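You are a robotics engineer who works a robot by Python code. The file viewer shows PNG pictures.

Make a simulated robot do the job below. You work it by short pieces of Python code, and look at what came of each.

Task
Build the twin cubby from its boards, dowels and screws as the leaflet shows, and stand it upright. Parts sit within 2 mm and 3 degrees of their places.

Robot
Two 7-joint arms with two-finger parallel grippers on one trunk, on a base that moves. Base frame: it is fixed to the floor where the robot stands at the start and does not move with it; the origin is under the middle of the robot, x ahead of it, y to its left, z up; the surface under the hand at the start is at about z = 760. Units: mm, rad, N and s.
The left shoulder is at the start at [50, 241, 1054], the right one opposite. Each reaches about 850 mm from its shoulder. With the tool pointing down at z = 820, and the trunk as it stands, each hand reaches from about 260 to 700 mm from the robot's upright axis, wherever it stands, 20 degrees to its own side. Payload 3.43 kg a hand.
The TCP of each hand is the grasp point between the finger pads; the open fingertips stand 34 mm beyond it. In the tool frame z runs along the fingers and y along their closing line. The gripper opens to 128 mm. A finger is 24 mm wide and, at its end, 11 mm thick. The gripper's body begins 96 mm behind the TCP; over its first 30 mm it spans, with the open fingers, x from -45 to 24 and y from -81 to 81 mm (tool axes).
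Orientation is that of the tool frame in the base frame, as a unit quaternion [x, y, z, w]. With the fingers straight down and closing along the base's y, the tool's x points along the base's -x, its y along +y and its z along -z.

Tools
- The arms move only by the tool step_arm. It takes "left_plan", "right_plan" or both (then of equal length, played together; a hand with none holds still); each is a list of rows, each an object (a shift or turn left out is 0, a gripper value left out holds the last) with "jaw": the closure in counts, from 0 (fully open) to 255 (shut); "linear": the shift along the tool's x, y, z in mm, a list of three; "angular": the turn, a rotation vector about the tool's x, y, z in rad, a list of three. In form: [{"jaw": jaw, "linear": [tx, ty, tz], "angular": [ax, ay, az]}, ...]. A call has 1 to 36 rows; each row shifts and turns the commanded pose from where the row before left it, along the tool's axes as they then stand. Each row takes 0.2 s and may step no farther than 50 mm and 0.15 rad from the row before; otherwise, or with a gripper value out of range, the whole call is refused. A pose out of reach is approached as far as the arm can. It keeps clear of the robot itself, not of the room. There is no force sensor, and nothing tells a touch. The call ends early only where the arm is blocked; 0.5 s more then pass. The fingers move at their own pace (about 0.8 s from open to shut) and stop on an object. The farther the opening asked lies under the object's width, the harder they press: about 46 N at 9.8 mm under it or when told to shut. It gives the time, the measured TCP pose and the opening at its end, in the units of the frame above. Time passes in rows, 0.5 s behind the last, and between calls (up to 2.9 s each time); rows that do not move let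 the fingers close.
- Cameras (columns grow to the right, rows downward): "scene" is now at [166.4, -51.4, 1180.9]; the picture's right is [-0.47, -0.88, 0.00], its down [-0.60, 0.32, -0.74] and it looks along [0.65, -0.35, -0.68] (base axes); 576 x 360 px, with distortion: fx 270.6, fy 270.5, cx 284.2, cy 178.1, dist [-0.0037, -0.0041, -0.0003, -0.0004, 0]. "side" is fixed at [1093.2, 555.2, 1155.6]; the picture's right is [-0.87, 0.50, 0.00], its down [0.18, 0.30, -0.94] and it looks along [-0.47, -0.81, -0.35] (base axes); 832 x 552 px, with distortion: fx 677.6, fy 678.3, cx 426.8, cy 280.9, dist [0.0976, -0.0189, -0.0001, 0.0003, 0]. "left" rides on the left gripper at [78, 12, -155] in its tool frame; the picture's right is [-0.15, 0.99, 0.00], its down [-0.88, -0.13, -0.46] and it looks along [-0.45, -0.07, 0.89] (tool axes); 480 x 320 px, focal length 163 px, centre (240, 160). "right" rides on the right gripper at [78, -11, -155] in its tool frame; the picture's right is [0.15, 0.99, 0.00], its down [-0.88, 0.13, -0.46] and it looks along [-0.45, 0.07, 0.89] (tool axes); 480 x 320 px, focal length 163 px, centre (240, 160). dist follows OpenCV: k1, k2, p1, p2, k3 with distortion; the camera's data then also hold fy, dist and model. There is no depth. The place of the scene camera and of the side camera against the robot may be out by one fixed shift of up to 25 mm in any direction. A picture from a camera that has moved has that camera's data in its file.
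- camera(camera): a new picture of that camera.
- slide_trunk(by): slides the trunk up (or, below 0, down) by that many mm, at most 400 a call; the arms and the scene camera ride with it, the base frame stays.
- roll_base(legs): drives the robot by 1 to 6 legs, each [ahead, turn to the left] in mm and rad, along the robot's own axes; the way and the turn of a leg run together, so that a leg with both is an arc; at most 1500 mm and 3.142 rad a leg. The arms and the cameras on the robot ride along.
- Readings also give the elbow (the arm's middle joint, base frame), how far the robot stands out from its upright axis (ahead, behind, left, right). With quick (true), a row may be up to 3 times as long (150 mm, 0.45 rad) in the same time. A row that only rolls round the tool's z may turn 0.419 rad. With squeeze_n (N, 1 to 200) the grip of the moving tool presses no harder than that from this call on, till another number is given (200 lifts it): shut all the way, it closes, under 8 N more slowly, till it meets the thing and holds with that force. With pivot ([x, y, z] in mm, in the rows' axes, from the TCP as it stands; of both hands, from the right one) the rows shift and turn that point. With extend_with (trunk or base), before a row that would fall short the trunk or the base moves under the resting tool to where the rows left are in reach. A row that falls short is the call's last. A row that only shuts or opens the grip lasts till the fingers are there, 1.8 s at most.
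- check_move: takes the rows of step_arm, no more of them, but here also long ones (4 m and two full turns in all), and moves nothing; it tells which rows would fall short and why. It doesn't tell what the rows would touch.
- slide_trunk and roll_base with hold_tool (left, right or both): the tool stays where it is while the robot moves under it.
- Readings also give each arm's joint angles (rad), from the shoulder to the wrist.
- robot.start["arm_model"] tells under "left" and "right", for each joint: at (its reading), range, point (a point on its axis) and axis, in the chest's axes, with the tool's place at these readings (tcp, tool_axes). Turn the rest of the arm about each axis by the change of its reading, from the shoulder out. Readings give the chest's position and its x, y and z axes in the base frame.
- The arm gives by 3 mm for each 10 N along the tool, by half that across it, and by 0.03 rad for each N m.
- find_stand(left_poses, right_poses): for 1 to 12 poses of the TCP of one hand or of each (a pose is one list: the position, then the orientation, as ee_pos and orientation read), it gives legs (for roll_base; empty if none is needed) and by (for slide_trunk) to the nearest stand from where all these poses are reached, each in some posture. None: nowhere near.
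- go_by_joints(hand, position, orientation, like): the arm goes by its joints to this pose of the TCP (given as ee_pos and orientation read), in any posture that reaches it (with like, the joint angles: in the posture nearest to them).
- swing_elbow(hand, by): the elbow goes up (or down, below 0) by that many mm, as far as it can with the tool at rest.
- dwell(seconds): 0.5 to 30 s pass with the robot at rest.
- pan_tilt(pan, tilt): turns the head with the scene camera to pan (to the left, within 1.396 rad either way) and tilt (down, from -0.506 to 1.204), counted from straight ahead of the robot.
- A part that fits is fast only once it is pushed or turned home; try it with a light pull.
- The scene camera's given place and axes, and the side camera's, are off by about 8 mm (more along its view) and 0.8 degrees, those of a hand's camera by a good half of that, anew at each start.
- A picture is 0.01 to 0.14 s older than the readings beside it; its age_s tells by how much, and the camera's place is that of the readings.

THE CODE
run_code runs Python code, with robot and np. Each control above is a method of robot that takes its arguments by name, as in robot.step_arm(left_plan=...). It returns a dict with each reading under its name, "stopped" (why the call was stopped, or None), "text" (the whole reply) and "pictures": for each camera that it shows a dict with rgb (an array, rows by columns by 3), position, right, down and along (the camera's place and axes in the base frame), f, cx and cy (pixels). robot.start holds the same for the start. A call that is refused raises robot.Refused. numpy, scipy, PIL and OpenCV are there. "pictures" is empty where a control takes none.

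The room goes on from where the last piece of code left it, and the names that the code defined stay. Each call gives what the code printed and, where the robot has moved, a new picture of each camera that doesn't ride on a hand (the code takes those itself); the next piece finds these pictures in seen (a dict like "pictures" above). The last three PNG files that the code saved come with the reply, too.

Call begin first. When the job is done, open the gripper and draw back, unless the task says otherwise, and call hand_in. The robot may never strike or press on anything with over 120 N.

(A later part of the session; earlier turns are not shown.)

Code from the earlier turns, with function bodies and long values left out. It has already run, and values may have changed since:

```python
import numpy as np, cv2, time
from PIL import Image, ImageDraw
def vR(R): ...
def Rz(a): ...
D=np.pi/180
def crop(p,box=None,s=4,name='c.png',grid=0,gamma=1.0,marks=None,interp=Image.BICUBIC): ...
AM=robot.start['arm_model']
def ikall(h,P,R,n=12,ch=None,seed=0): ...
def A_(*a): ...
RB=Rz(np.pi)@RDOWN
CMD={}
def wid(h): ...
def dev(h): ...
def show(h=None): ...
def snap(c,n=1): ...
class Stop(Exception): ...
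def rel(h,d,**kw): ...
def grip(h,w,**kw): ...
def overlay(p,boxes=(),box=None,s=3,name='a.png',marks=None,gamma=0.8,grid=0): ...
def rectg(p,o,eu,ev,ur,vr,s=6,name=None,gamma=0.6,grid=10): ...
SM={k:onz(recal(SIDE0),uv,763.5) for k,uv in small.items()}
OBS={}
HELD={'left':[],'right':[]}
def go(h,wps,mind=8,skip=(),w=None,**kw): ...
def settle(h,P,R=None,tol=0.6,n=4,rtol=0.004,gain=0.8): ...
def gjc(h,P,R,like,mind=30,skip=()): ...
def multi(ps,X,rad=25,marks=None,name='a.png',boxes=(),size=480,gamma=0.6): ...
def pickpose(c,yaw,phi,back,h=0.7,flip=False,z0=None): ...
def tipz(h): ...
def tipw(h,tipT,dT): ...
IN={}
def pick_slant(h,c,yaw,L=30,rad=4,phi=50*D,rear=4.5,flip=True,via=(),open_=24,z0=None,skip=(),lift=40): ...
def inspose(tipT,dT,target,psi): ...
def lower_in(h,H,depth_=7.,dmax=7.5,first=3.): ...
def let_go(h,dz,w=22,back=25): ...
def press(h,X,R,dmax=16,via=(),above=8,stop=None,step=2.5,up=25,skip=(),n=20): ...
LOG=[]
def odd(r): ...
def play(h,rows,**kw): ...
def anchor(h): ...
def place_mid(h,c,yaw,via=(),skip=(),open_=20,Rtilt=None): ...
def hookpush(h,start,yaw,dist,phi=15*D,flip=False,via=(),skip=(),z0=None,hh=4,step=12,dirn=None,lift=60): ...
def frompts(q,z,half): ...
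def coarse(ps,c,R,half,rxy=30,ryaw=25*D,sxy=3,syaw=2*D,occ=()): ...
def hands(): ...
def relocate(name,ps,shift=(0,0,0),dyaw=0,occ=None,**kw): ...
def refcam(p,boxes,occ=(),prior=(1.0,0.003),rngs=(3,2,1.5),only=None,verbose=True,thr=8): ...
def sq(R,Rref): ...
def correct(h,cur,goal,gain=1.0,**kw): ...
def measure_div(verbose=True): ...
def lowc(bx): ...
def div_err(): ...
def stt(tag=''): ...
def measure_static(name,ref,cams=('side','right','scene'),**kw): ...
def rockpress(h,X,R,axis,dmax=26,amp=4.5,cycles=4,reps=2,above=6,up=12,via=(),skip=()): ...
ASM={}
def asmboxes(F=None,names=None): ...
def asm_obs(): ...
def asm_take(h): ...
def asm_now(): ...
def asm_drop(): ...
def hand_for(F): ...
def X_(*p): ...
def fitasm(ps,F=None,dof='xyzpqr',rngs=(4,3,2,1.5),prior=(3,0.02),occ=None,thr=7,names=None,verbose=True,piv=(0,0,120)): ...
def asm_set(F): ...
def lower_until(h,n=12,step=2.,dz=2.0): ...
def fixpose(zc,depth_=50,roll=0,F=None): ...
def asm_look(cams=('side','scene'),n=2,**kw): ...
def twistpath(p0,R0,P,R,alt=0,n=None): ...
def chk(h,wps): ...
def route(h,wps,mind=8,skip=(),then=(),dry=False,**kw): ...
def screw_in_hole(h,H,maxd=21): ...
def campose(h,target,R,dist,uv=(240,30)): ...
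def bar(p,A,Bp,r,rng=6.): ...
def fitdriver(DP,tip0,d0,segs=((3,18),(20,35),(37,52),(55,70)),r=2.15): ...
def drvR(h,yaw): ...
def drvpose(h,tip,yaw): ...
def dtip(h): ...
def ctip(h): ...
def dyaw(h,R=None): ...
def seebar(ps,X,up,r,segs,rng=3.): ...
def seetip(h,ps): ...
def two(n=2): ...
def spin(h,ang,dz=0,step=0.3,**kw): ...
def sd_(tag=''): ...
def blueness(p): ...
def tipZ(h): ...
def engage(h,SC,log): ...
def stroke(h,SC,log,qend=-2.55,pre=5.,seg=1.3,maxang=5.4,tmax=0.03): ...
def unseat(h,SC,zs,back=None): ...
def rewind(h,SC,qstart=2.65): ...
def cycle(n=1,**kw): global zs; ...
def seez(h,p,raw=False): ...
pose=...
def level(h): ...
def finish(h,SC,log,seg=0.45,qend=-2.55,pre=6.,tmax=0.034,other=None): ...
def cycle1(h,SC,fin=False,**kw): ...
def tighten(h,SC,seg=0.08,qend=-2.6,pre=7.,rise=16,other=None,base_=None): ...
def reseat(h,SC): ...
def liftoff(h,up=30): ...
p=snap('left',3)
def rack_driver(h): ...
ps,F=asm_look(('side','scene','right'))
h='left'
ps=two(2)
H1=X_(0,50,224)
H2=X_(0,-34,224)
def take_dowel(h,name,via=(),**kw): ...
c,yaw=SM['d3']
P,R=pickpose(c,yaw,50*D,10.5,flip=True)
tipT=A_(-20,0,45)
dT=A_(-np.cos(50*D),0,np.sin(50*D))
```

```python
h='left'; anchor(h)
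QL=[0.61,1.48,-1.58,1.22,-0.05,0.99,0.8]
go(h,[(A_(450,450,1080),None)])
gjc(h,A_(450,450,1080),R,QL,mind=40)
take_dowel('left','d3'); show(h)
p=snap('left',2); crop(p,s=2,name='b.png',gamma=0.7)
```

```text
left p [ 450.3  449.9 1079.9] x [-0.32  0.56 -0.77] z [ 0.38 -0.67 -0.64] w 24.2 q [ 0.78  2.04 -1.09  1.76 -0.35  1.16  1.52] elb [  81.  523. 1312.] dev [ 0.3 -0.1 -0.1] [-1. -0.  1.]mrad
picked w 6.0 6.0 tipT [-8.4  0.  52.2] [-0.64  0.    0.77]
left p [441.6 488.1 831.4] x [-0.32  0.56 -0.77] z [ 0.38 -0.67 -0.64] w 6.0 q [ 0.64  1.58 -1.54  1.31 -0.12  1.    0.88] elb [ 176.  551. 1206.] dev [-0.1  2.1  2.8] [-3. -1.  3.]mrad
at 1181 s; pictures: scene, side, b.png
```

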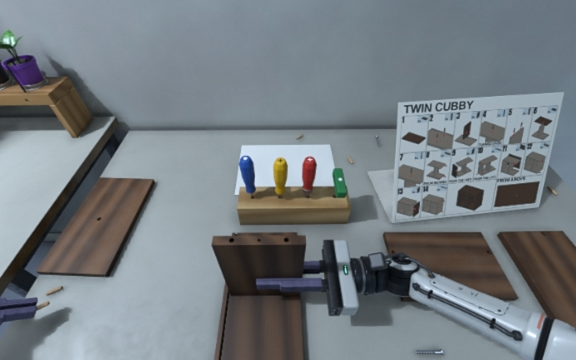

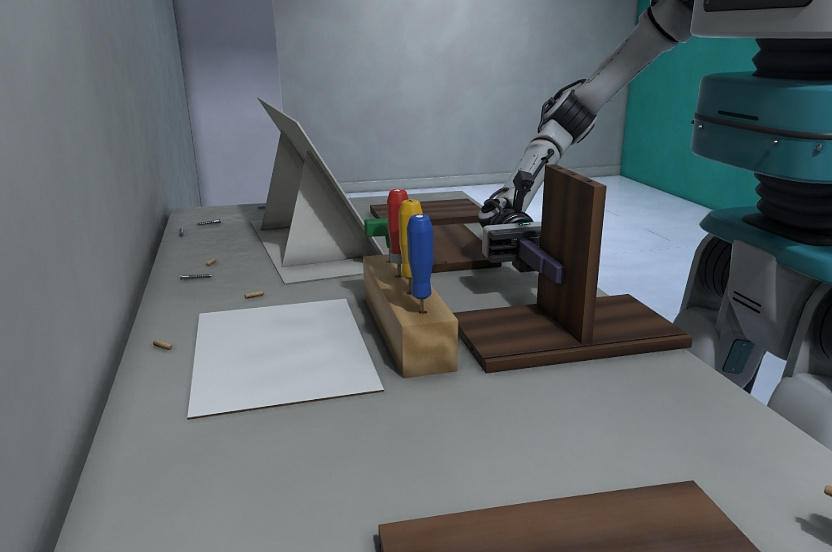

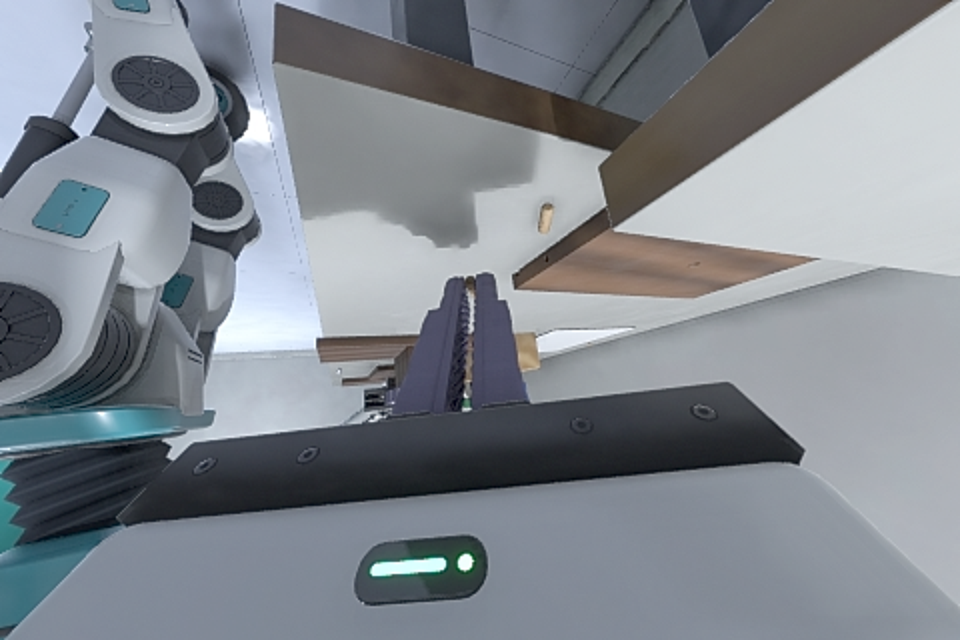

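```python
def over_hole(h,H,psi,up=8,via=(),**kw):
    tipT,dT,L=IN[h]; P,R=inspose(tipT,dT,H,psi)
    route(h,list(via)+[(P+[0,0,60],R)],then=[(P-[0,0,15],R)],**kw)
    go(h,[(P+[0,0,up],R)],mind=3); settle(h,P+[0,0,up],R,tol=0.7); return P,R
def look_tip(h,H,rad=22,cams=('side','scene'),name='a.png'):
    ps=[snap(c,2) for c in cams]; t,d=tipw(h,*IN[h][:2]); L=IN[h][2]
    multi(ps,t,rad,marks=[H,t,t-d*L,t-d*L/2],name=name,size=560); return ps
anchor(h)
P,R=over_hole(h,H1,-102*D,via=[(A_(450,400,1080),None)]); show(h)
ps=look_tip(h,H1)
t,d=tipw(h,*IN[h][:2]); print(t-H1, seebar(ps,t,-d,4.0,((2,7),(6,11)))-t)
```

```text
left p [ 503.8   13.9 1037.9] x [-0.16 -0.75  0.64] z [-0.14 -0.62 -0.77] w 6.0 q [ 1.09  0.62 -0.96  1.92 -1.45  1.42 -0.61] elb [ 397.  403. 1103.] dev [-0.1 -4.4 -3.5] [ 3.  6. -3.]mrad
[-0.37 -2.12  9.19] [-3.22 -4.27  0.  ]
at 1191 s; pictures: scene, side, a.png
```

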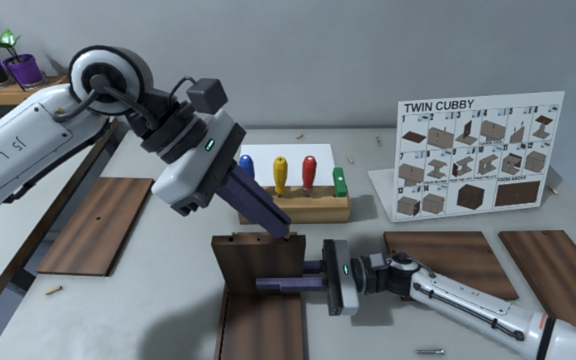

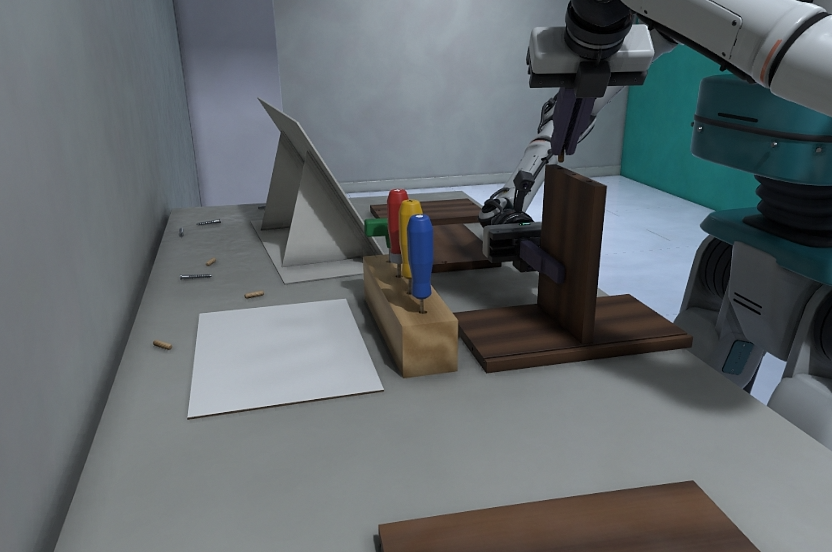

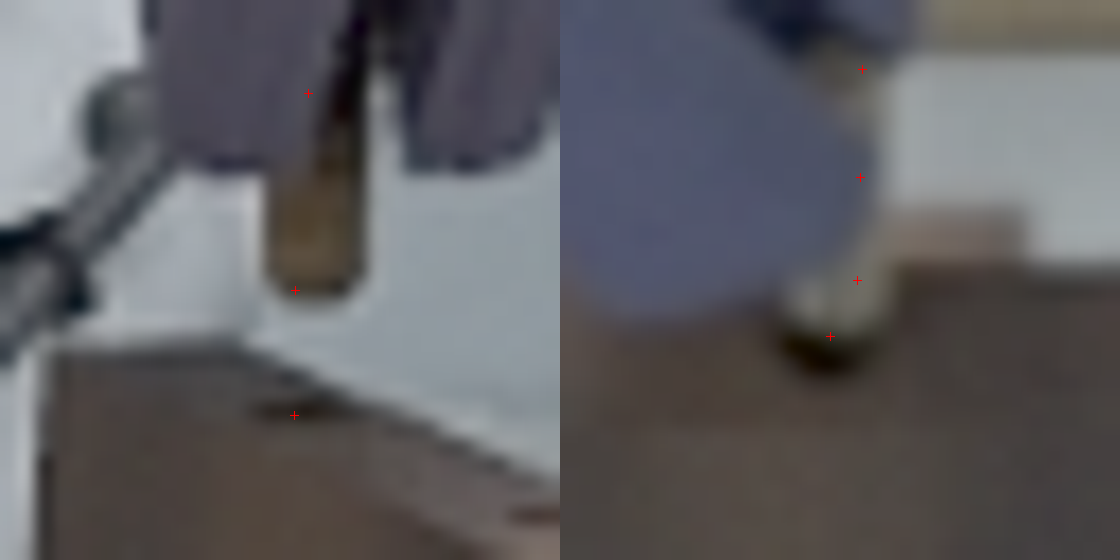

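```python
anchor(h)
Ha=H1+A_(0.7,-1.3,0)
e,dz=lower_in(h,Ha,depth_=7,dmax=7.5)
ps=look_tip(h,H1)
```

```text
tip-H [0.2 0.5 2.9] dev [-0.2  1.  -0. ] [ 3.  0. -0.] w 6.0
[[-0.2, 0.6, 0.3, -0.8], [-2.2, 0.0, -1.0, -0.3], [0.3, -0.2, -2.6, -0.2], [-0.3, 0.5, -4.6, -0.4], [1.0, 0.3, -3.5, 2.4], [0.9, 0.3, -6.4, 1.3], [-0.1, -1.1, -6.9, 2.5], [-0.0, -0.6, -7.0, 4.1]]
at 1196 s; pictures: scene, side, a.png
```

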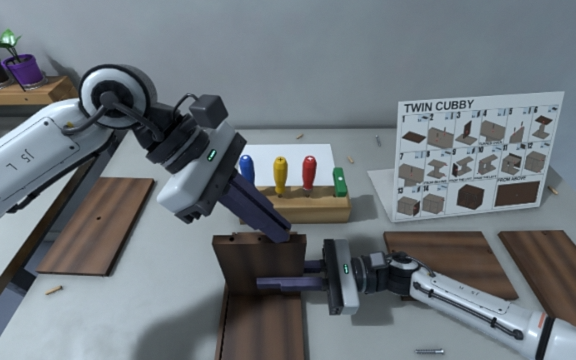

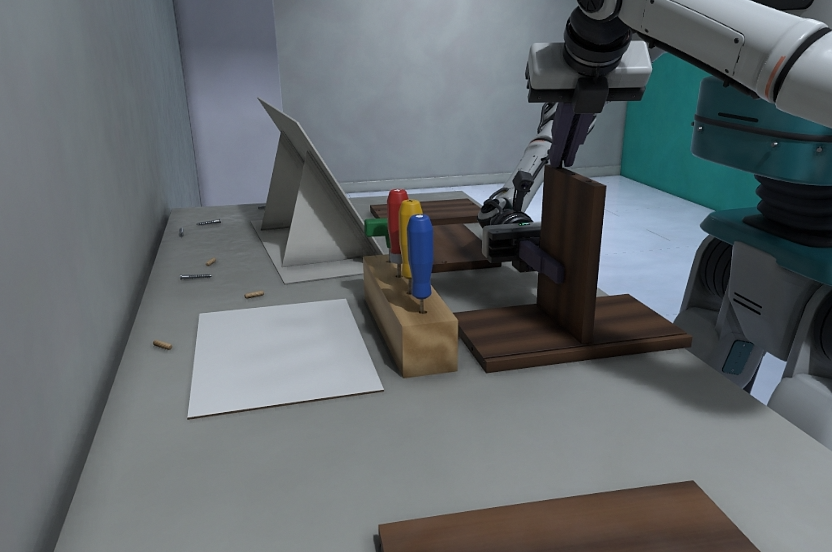

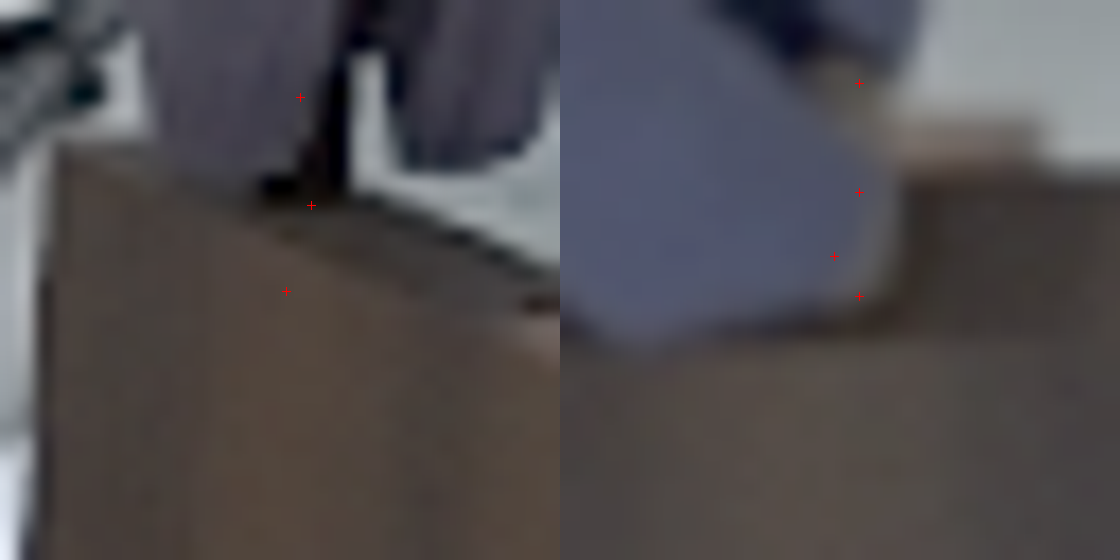

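```python
let_go(h,dz)
ps=two(2); multi(ps,H1+[0,0,12],25,marks=[H1,H1+[0,0,23],H1+[0,0,10]],name='b.png',size=500)
Rp=Rz(-102*D)@RB
anchor(h); rel(h,(0,0,25)); grip(h,0)
route(h,[(H1+[0,0,23+34+25],Rp)],then=[(H1+[0,0,20],Rp)])
z=press(h,H1+[0,0,23],Rp,dmax=24,n=24)
ps=two(2); multi(ps,H1+[0,0,8],22,marks=[H1,H1+[0,0,10]],name='a.png',size=560)
```

```text
left p [ 498.   -10.8 1026.6] x [-0.21 -0.98 -0.  ] z [ 0.01  0.   -1.  ] w 0.0 q [ 1.62  0.22 -1.46  1.75 -1.52  1.68 -0.24] elb [ 467.  285. 1229.] dev [0. 0. 0.] [0. 0. 0.]mrad
['stopped in row 1 (left hand): the arm was blocked; the commanded pose is now the measured one']
Traceback (most recent call last):
  File "code117", line 6, in <module>
    z=press(h,H1+[0,0,23],Rp,dmax=24,n=24)
Stop: stopped in row 1 (left hand): the arm was blocked; the commanded pose is now the measured one ['stopped in row 1 (left hand): the arm was blocked; the commanded pose is now the measured one']
at 1214 s; pictures: scene, side, b.png
```

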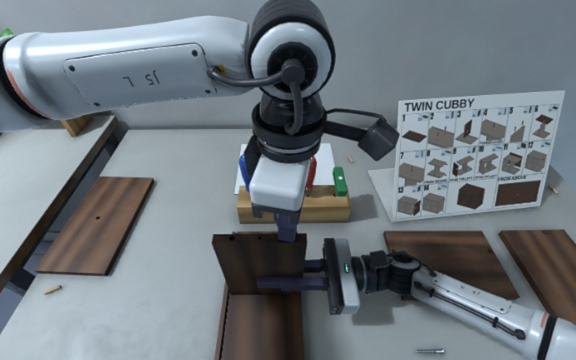

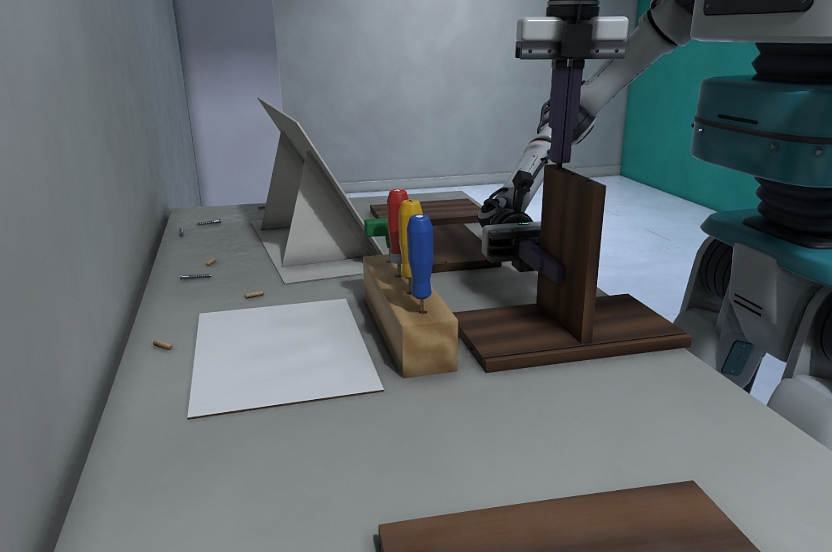

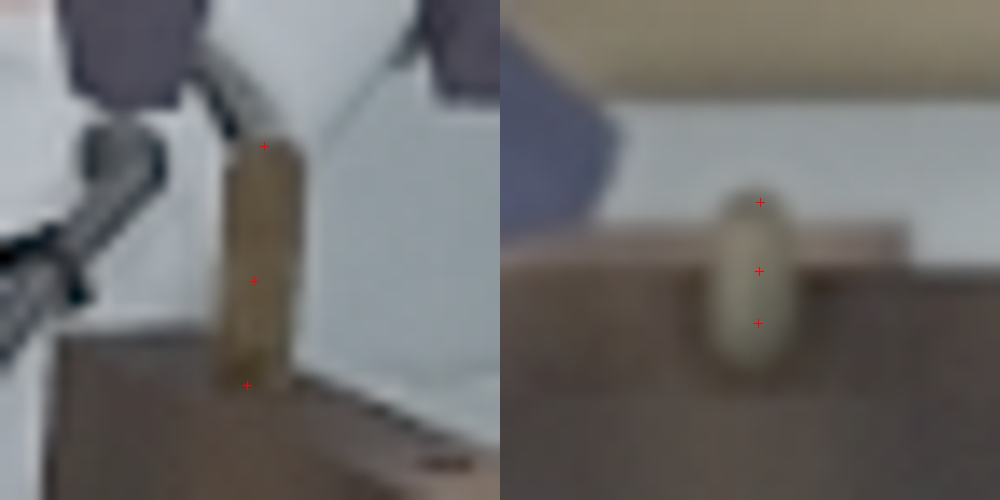

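```python
for l in LOG[-20:]: print(l)
rel(h,(0,0,40),step=12)
ps=two(2); multi(ps,H1+[0,0,8],22,marks=[H1,H1+[0,0,10]],name='a.png',size=560); show()
```

```text
('left', 1, array([ 499.4,  -11.8, 1049.1]), array([-0.8,  2.5, -0.7]), 0.4)
('left', 1, array([ 499.4,  -11.8, 1046.6]), array([-2.8,  3.1, -0.4]), 0.6)
('left', 1, array([ 499.4,  -11.8, 1044.1]), array([-0.9,  1.1, -2.6]), 0.5)
('left', 1, array([ 499.4,  -11.8, 1041.6]), array([-1.8,  0.2, -1.4]), 0.5)
('left', 1, array([ 499.4,  -11.8, 1039.1]), array([-2.1,  0.1,  1. ]), 0.3)
('left', 1, array([ 499.4,  -11.8, 1036.6]), array([-2.1,  0.3,  3.2]), 0.6)
('left', 1, array([ 499.4,  -11.8, 1034.1]), array([-1.8,  1.4,  5.8]), 0.6)
('left', 1, array([ 499.4,  -11.8, 1031.6]), array([-2.6,  2.2,  7.1]), 0.5)
('left', 1, array([ 499.4,  -11.8, 1029.1]), array([-2.3,  1.9,  8.8]), 0.7)
('left', 1, array([ 499.4,  -11.8, 1026.6]), array([-3.2,  1.8, 10.2]), 0.4)
('left', 1, array([ 499.4,  -11.8, 1024.1]), array([-2.6,  2.8, 10.9]), 0.7)
('left', 1, array([ 499.4,  -11.8, 1021.6]), array([-2.7,  0.8, 12.2]), 0.4)
('left', 1, array([ 499.4,  -11.8, 1019.1]), array([-1.6,  1.9, 13.2]), 0.4)
('left', 1, array([ 499.4,  -11.8, 1016.6]), array([-2.1,  1.6, 13. ]), 0.4)
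('left', 1, array([ 499.4,  -11.8, 1014.1]), array([-3.5,  1. , 15.6]), 0.4)
('left', 1, array([ 499.4,  -11.8, 1011.6]), array([-3.7,  1.2, 17.4]), 0.3)
('left', 1, array([ 499.4,  -11.8, 1009.1]), array([-2.7,  1.4, 17.7]), 0.5)
('left', 1, array([ 499.4,  -11.8, 1006.6]), array([-3.9,  1.9, 18.1]), 0.4)
('left', 1, array([ 499.4,  -11.8, 1004.1]), array([-3.8,  1.7, 20.5]), 0.6)
('left', 1, array([ 499.4,  -11.8, 1001.6]), array([-4. ,  1.6, 23. ]), 0.4)
left p [ 499.7  -10.1 1066.2] x [-0.21 -0.98 -0.  ] z [ 0.01 -0.   -1.  ] w 0.0 q [ 1.68  0.22 -1.41  1.73 -1.45  1.73 -0.25] elb [ 470.  285. 1253.] dev [ 1.7  0.7 -0.4] [-3. -0. -0.]mrad
right p [499.4   9.7 851. ] x [-0.    0.01  1.  ] z [-0.01  1.   -0.01] w 15.8 q [ 0.57  0.6  -1.25  1.36 -0.37  0.88 -2.14] elb [ 305. -402.  991.] dev [ 0.3 -0.7  0. ] [ 7.  2. -1.]mrad
t 1215.9 base [108.37  -0.78  -0.01] chestz 1214.4 stopped None
at 1216 s; pictures: scene, side, a.png
```

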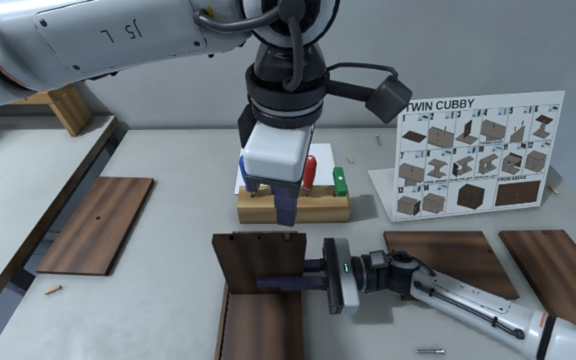

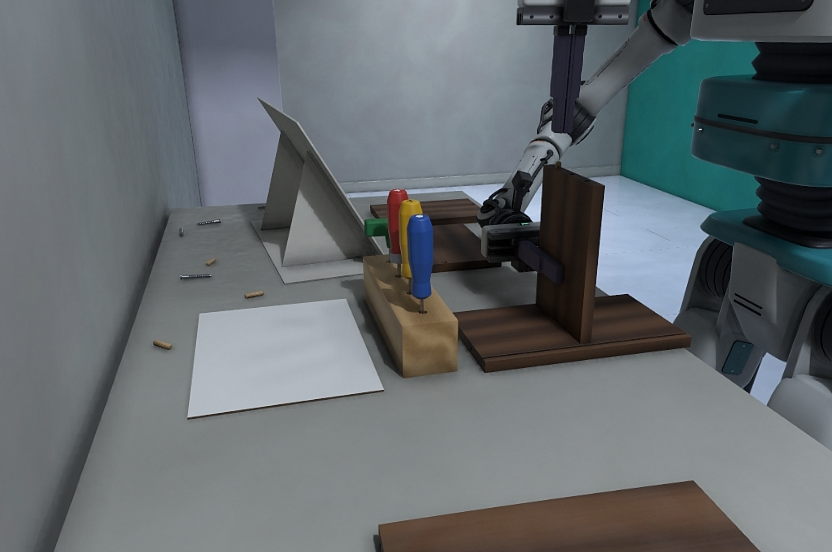

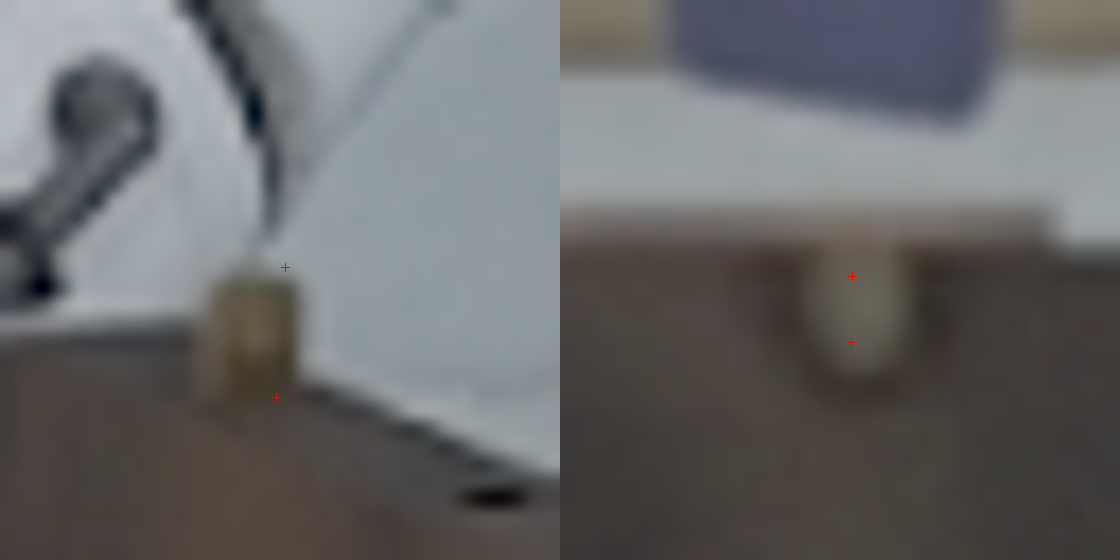

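```python
OBS['dw1']=(X_(0,50,229),np.eye(3),A_(4,4,5))
anchor(h); go(h,[(A_(470,300,1080),None)])
F=asm_look(); print(F if F is None else (F[0].round(1),(vR(F[1]@Rz(np.pi).T)/D).round(2)), asm_now()[0])
take_dowel('left','d4',via=[(A_(470,430,1000),None)])
H2=X_(0,-34,224); print(H2)
anchor(h); P,R=over_hole(h,H2,-102*D,via=[(A_(470,420,1080),None)]); show(h)
ps=look_tip(h,H2)
t,d=tipw(h,*IN[h][:2]); print(t-H2)
```

```text
fitasm n [291, 202] med 0.13 inl 0.92 dx [ 0.3  0.3  0.  -1.3  0.1 -0.2]
Traceback (most recent call last):
  File "code119", line 3, in <module>
    F=asm_look(); print(F if F is None else (F[0].round(1),(vR(F[1]@Rz(np.pi).T)/D).round(2)), asm_now()[0])
                                             ^^^^^^^^^^
AttributeError: 'list' object has no attribute 'round'. Did you mean: 'count'?
at 1219 s; pictures: scene, side
```

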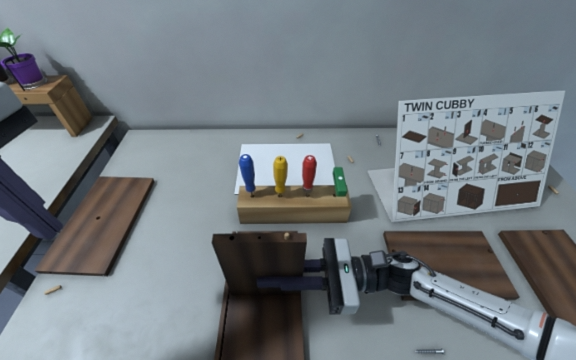

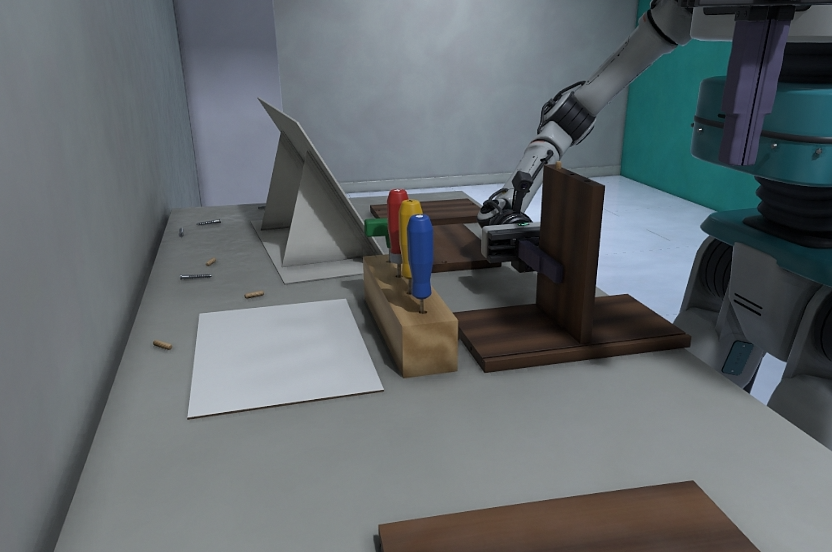

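```python
print(type(F),len(F)); F=asm_now(); print(F[0].round(1),(vR(F[1]@Rz(np.pi).T)/D).round(2))
take_dowel('left','d4',via=[(A_(470,430,1000),None)])
H2=X_(0,-34,224); print(H2)
anchor(h); P,R=over_hole(h,H2,-102*D,via=[(A_(470,420,1080),None)]); show(h)
ps=look_tip(h,H2)
t,d=tipw(h,*IN[h][:2]); print(t-H2)
```

```text
<class 'tuple'> 2
[499.4  38.9 759.5] [0.01 0.02 0.5 ]
picked w 6.1 6.1 tipT [-7.1  0.  50.2] [-0.66 -0.    0.75]
[498.94  70.04 984.95]
left p [ 503.6   98.  1035.6] x [-0.16 -0.74  0.66] z [-0.14 -0.64 -0.75] w 6.1 q [ 1.15  0.92 -1.05  1.95 -1.22  1.34 -0.83] elb [ 351.  474. 1142.] dev [-1.2  2.3  4.5] [-4. -1. -5.]mrad
[-1.41  1.03  8.1 ]
at 1252 s; pictures: scene, side, a.png
```

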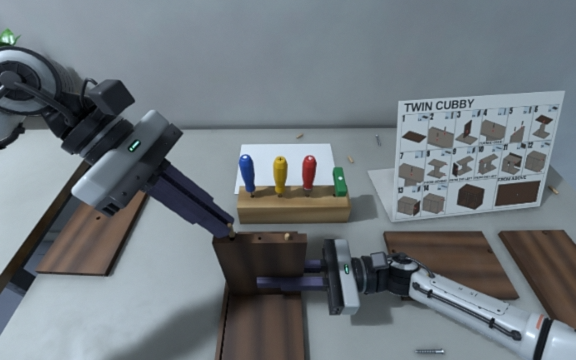

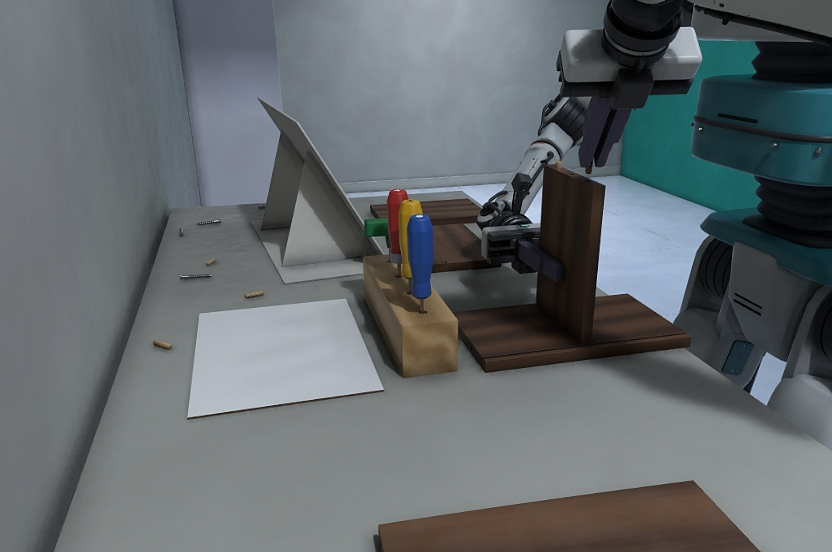

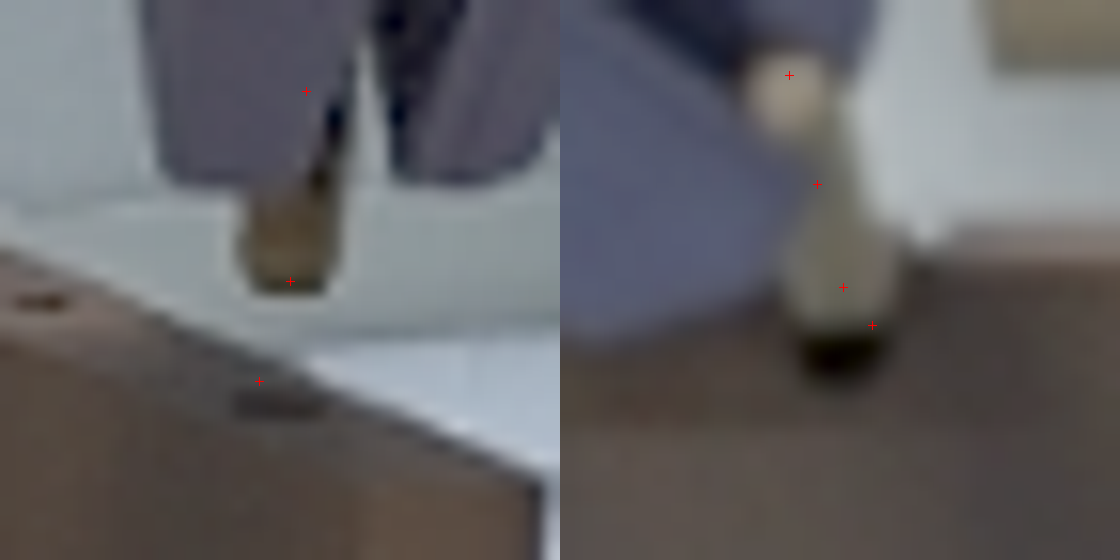

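```python
def asm_now():
    if ASM.get('hand') and not ASM.get('rest'):
        P,R=pose(ASM['hand']); t,Rt=ASM['T']; ASM['F']=(P+R@t,R@Rt)
    return ASM['F']
ASM['rest']=True; ASM['F']=(A_(499.0,38.8,759.5),Rz(180.5*D))
H2=A_(498.4,72.6,983.5)
anchor(h); e,dz=lower_in(h,H2+[0,0,0.7],depth_=6.5,dmax=7.5)
ps=look_tip(h,H2)
```

```text
tip-H [-0.1 -0.7  2.3] dev [ 0.5 -0.1 -0.8] [-2. -1.  2.] w 6.1
[[0.6, -1.4, 1.4, 0.1], [0.2, 1.6, -1.6, -1.1], [-0.4, 1.3, -2.1, 0.2], [0.5, 0.2, -2.5, 1.5], [0.2, -0.4, -3.9, 1.9], [0.7, -0.4, -5.1, 2.4], [1.0, -0.9, -4.9, 4.4], [0.3, -0.1, -7.0, 3.9]]
at 1259 s; pictures: scene, side, a.png
```

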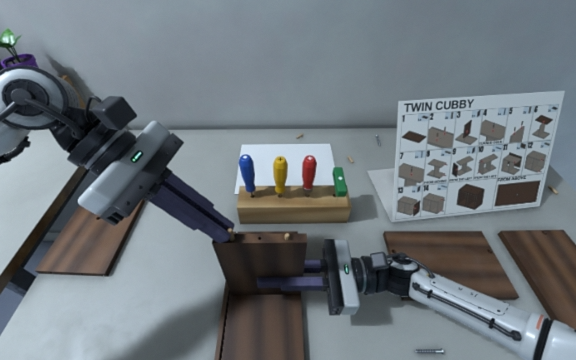

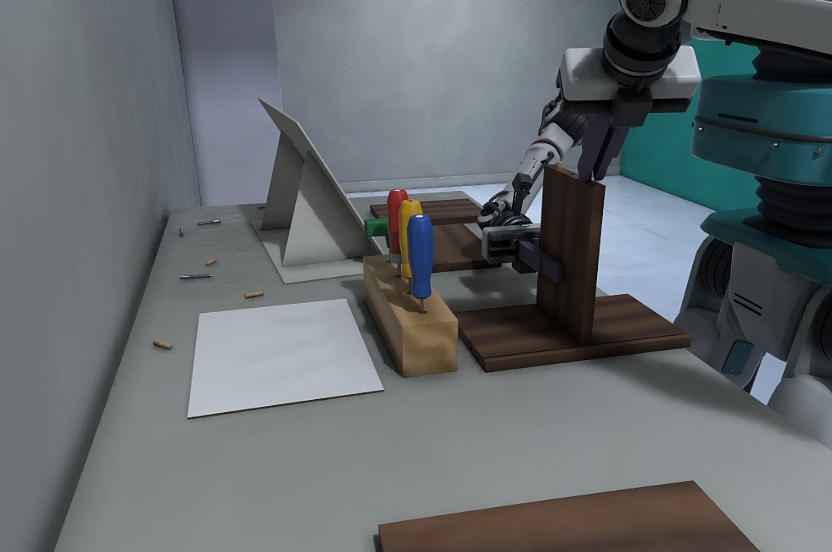

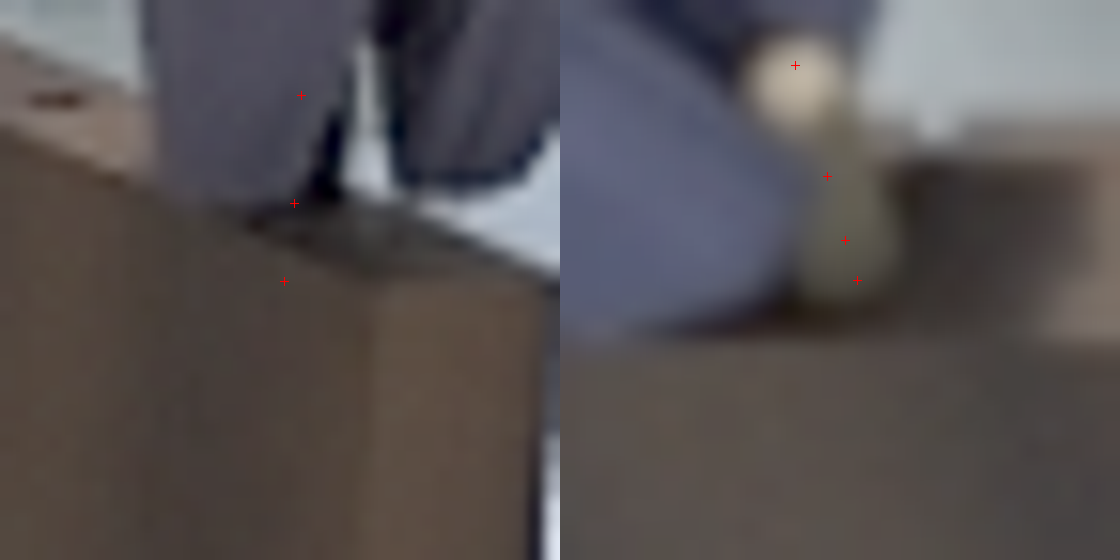

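```python
def press_dowel(h,H,Rp,proud=23.5,dmax=21.5):
    anchor(h); rel(h,(0,0,25)); grip(h,0)
    route(h,[(H+[0,0,proud+34+25],Rp)],then=[(H+[0,0,20],Rp)]); anchor(h)
    return press(h,H+[0,0,proud],Rp,dmax=dmax,n=24)
let_go(h,dz)
ps=two(2); multi(ps,H2+[0,0,12],25,marks=[H2,H2+[0,0,23],H2+[0,0,10]],name='b.png',size=500)
z=press_dowel(h,H2,Rp)
rel(h,(0,0,20))
ps=two(2); multi(ps,H2+[0,0,8],22,marks=[H2,H2+[0,0,10]],name='a.png',size=560)
```

```text
press [[5.0, 0.4], [2.9, 0.8], [-0.1, 0.3], [0.3, 3.2], [0.0, 5.4], [-0.4, 7.5], [-2.4, 8.0], [-3.7, 9.2], [-4.0, 11.4], [-4.4, 13.5], [-6.5, 13.9], [-6.9, 16.0], [-8.1, 17.3], [-9.9, 18.0], [-11.0, 19.4], [-12.5, 20.4], [-13.0, 22.4]] xy [ 0.1 -2.1]
at 1279 s; pictures: scene, side, b.png, a.png
```

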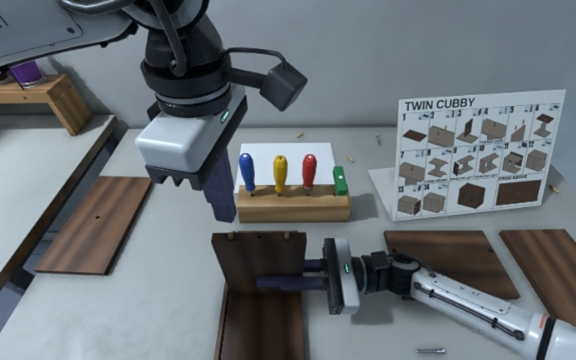

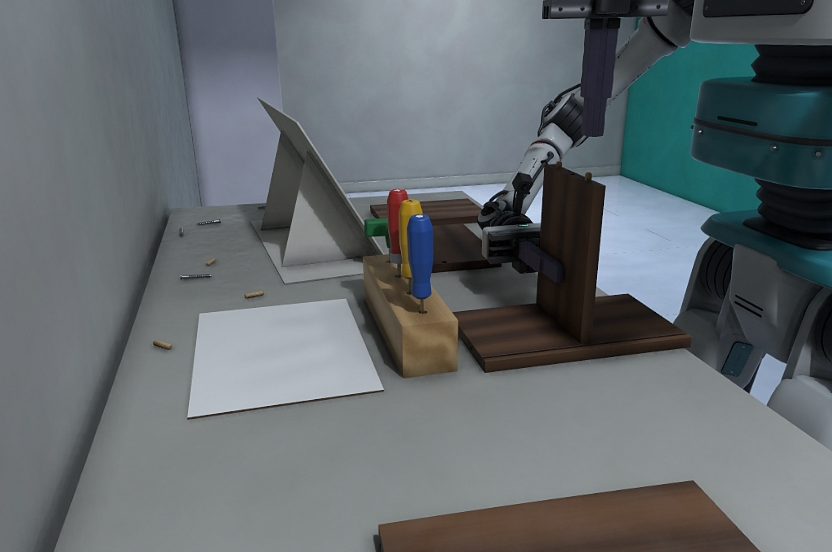

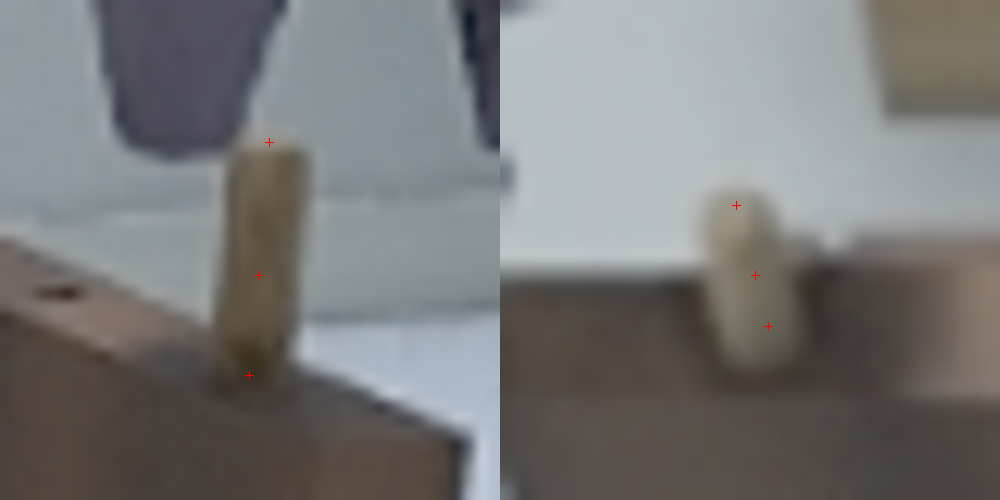

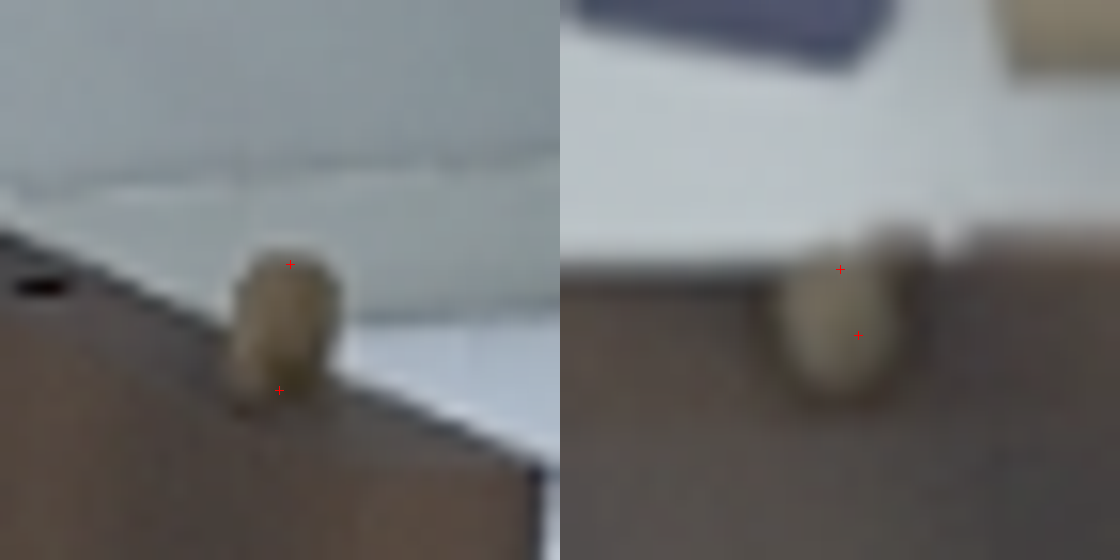

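```python
anchor(h)
try: z=press(h,H2+[0,0,10.7],Rp,dmax=22.5,n=24,step=2.0)
except Stop as e: print(e); rel(h,(0,0,25))
rel(h,(0,0,30))
p=snap('side',4)
H1=X_(0,50,224); H2=X_(0,-34,224)
I=[rectg(p,Hh,(-0.975,0.22,0),(0,0,1),(-12,12),(-6,18),s=20,gamma=0.7,grid=2) for Hh in(H1,H2)]
print(type(I[0]))
try:
    Image.fromarray(np.hstack([np.asarray(i) for i in I])).save('a.png')
except Exception as e: print(e)
```

```text
press [[5.3, -0.5], [3.9, 0.1], [2.3, 0.5], [0.1, 0.3], [-0.3, 1.9], [0.9, 5.1], [0.8, 7.0], [0.7, 8.9], [0.7, 10.9], [0.6, 12.8], [0.6, 14.8], [0.5, 16.7], [0.5, 18.7], [0.5, 20.7], [0.4, 22.6]] xy [ 2.1 -1.2]
<class 'numpy.ndarray'>
at 1290 s; pictures: scene, side, a.png
```

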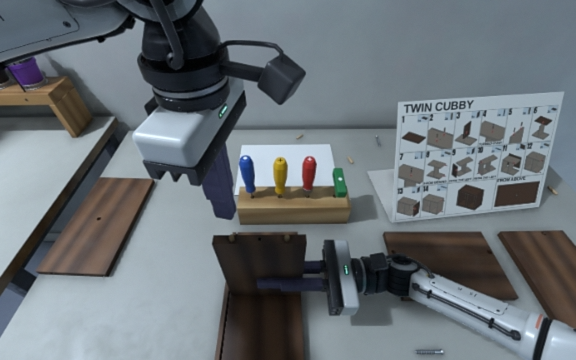

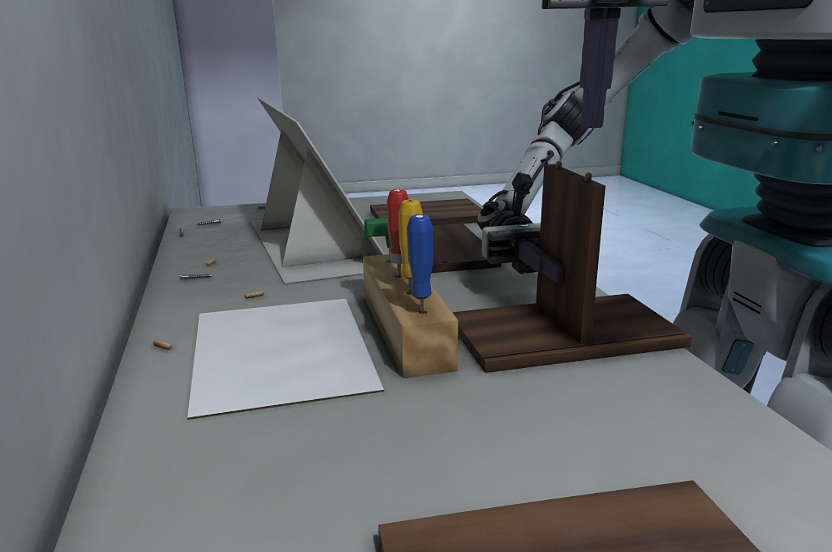

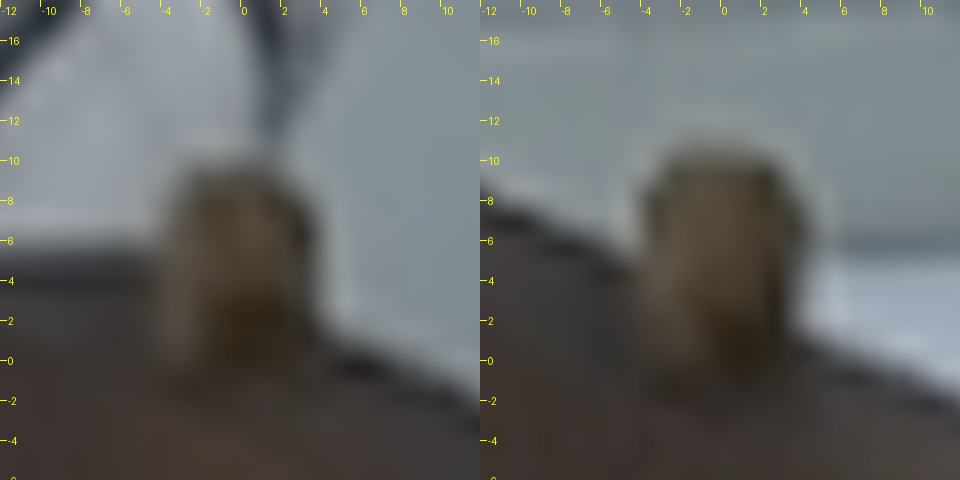

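```python
OBS.pop('dw1',None)
anchor('right'); grip('right',50); ASM['hand']=None; HELD['right']=[]; asm_obs()
go('right',[(pose('right')[0]+[0,-130,0],None),(A_(470,-230,900),None)],mind=5)
h='left'; anchor(h)
ps,F=asm_look()[:2] if False else (None,None)
ps=two(2); F=fitasm(ps,dof='xyr'); asm_set(F); print(F[0],vR(F[1]@Rz(np.pi).T)/D)
Rg=F[1]@Rz(np.pi/2)@RB; Pg=X_(0,8,224-30); print(Pg,Rg[:,0])
grip(h,50)
for sg in(1,-1):
    w=[(Pg+[0,0,70],Rg),(Pg,Rg),(Pg+[-15,8,15],Rg)]+[(Pg+[-15,8,15],Rz(sg*np.pi*i/6)@Rg) for i in range(1,7)]
    print(sg,chk(h,w)[:250])
show()
```

```text
fitasm n [295, 221] med 0.14 inl 0.96 dx [-0.  -0.2 -0.2]
[498.96  38.65 759.5 ] [0.   0.   0.41]
[499.01  30.65 953.5 ] [ 0.01 -1.    0.  ]
1 every row is in reach
-1 left hand would fall short: row 29 (row 29: joint 7 at its end (1 is at the shoulder); short by 0.0 mm and 0.122 rad; another posture of the arm reaches the last pose; with extend_with the robot looks for a place from which the rows are in reach)
left p [ 499.5   71.6 1082.3] x [-0.21 -0.98  0.01] z [ 0.   -0.01 -1.  ] w 50.6 q [ 1.7   0.48 -1.39  1.89 -1.39  1.76 -0.33] elb [ 444.  362. 1255.] dev [-1.7 -1.5  0.4] [-1. -1.  0.]mrad
right p [ 475.4 -228.   903.7] x [-0.    0.01  1.  ] z [-0.01  1.   -0.01] w 49.8 q [ 0.49  1.09 -1.11  1.36 -0.23  1.36 -2.19] elb [ 237. -509. 1085.] dev [5.4 2.  3.7] [-18.  -1.   0.]mrad
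t 1293.9 base [108.37  -0.78  -0.01] chestz 1219.0 stopped None
at 1294 s; pictures: scene, side
```

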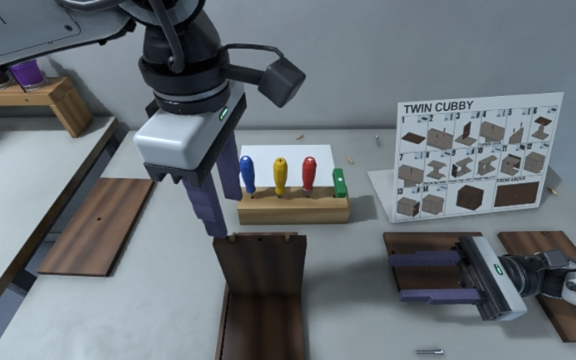

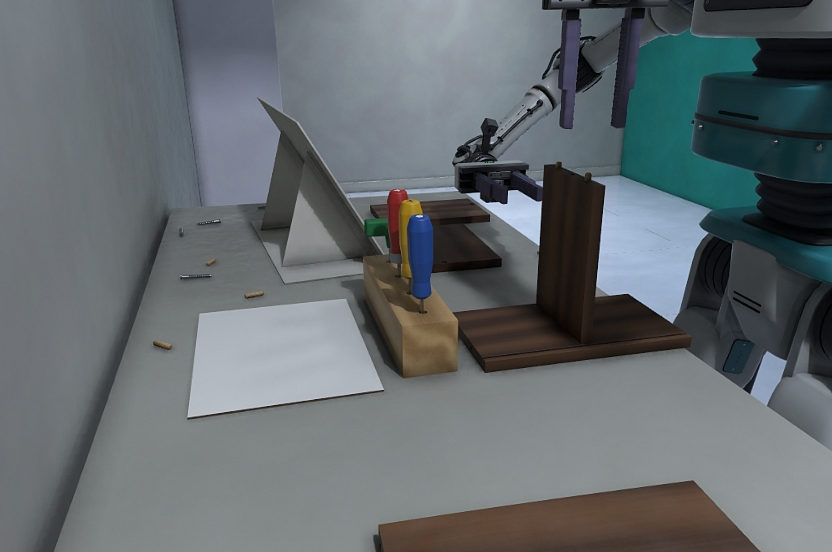

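```python
anchor('right'); anchor(h)
go(h,[(Pg+[0,0,90],Rg)],mind=5); settle(h,Pg+[0,0,90],Rg,tol=1.0,n=3); anchor(h)
go(h,[(Pg,Rg)],mind=5,step=20); settle(h,Pg,Rg,tol=1.0,n=2)
print('w',grip(h,0)); ASM['rest']=False; asm_take(h); anchor(h)
rel(h,(0,0,22),step=6); print(dev(h),wid(h))
P0=CMD[h][0]+[-18,8,0]; R0=CMD[h][1]
go(h,[(P0,R0)]+[(P0,Rz(np.pi*i/6)@R0) for i in range(1,7)],mind=5,ast=0.1,step=15)
show(h); F=asm_now(); print(F[0],vR(F[1])/D)
ps=two(1); F=fitasm(ps); asm_set(F); print(F[0],vR(F[1])/D)
overlay(ps[0],asmboxes(F),box=(400,100,832,420),s=2.5)
```

```text
w 16.0
(array([ 0.3,  0.4, -0.8]), array([-0.,  0., -0.])) 16.0
left p [481.   39.1 978.6] x [-0.  1.  0.] z [ 0.  0. -1.] w 16.0 q [ 2.13  0.22 -2.17  1.94 -1.15  1.    3.01] elb [ 425.  289. 1369.] dev [-0.6  1.8  1.2] [ 0.  0. -3.]mrad
[481.6   29.77 782.7 ] [0.   0.   0.25]
fitasm n [250, 192] med 0.13 inl 0.95 dx [-0.8  0.3  0.5  0.2 -0.1 -0.3]
[480.9   30.35 783.16] [ 0.13 -0.06  0.06]
at 1311 s; pictures: scene, side, a.png
```

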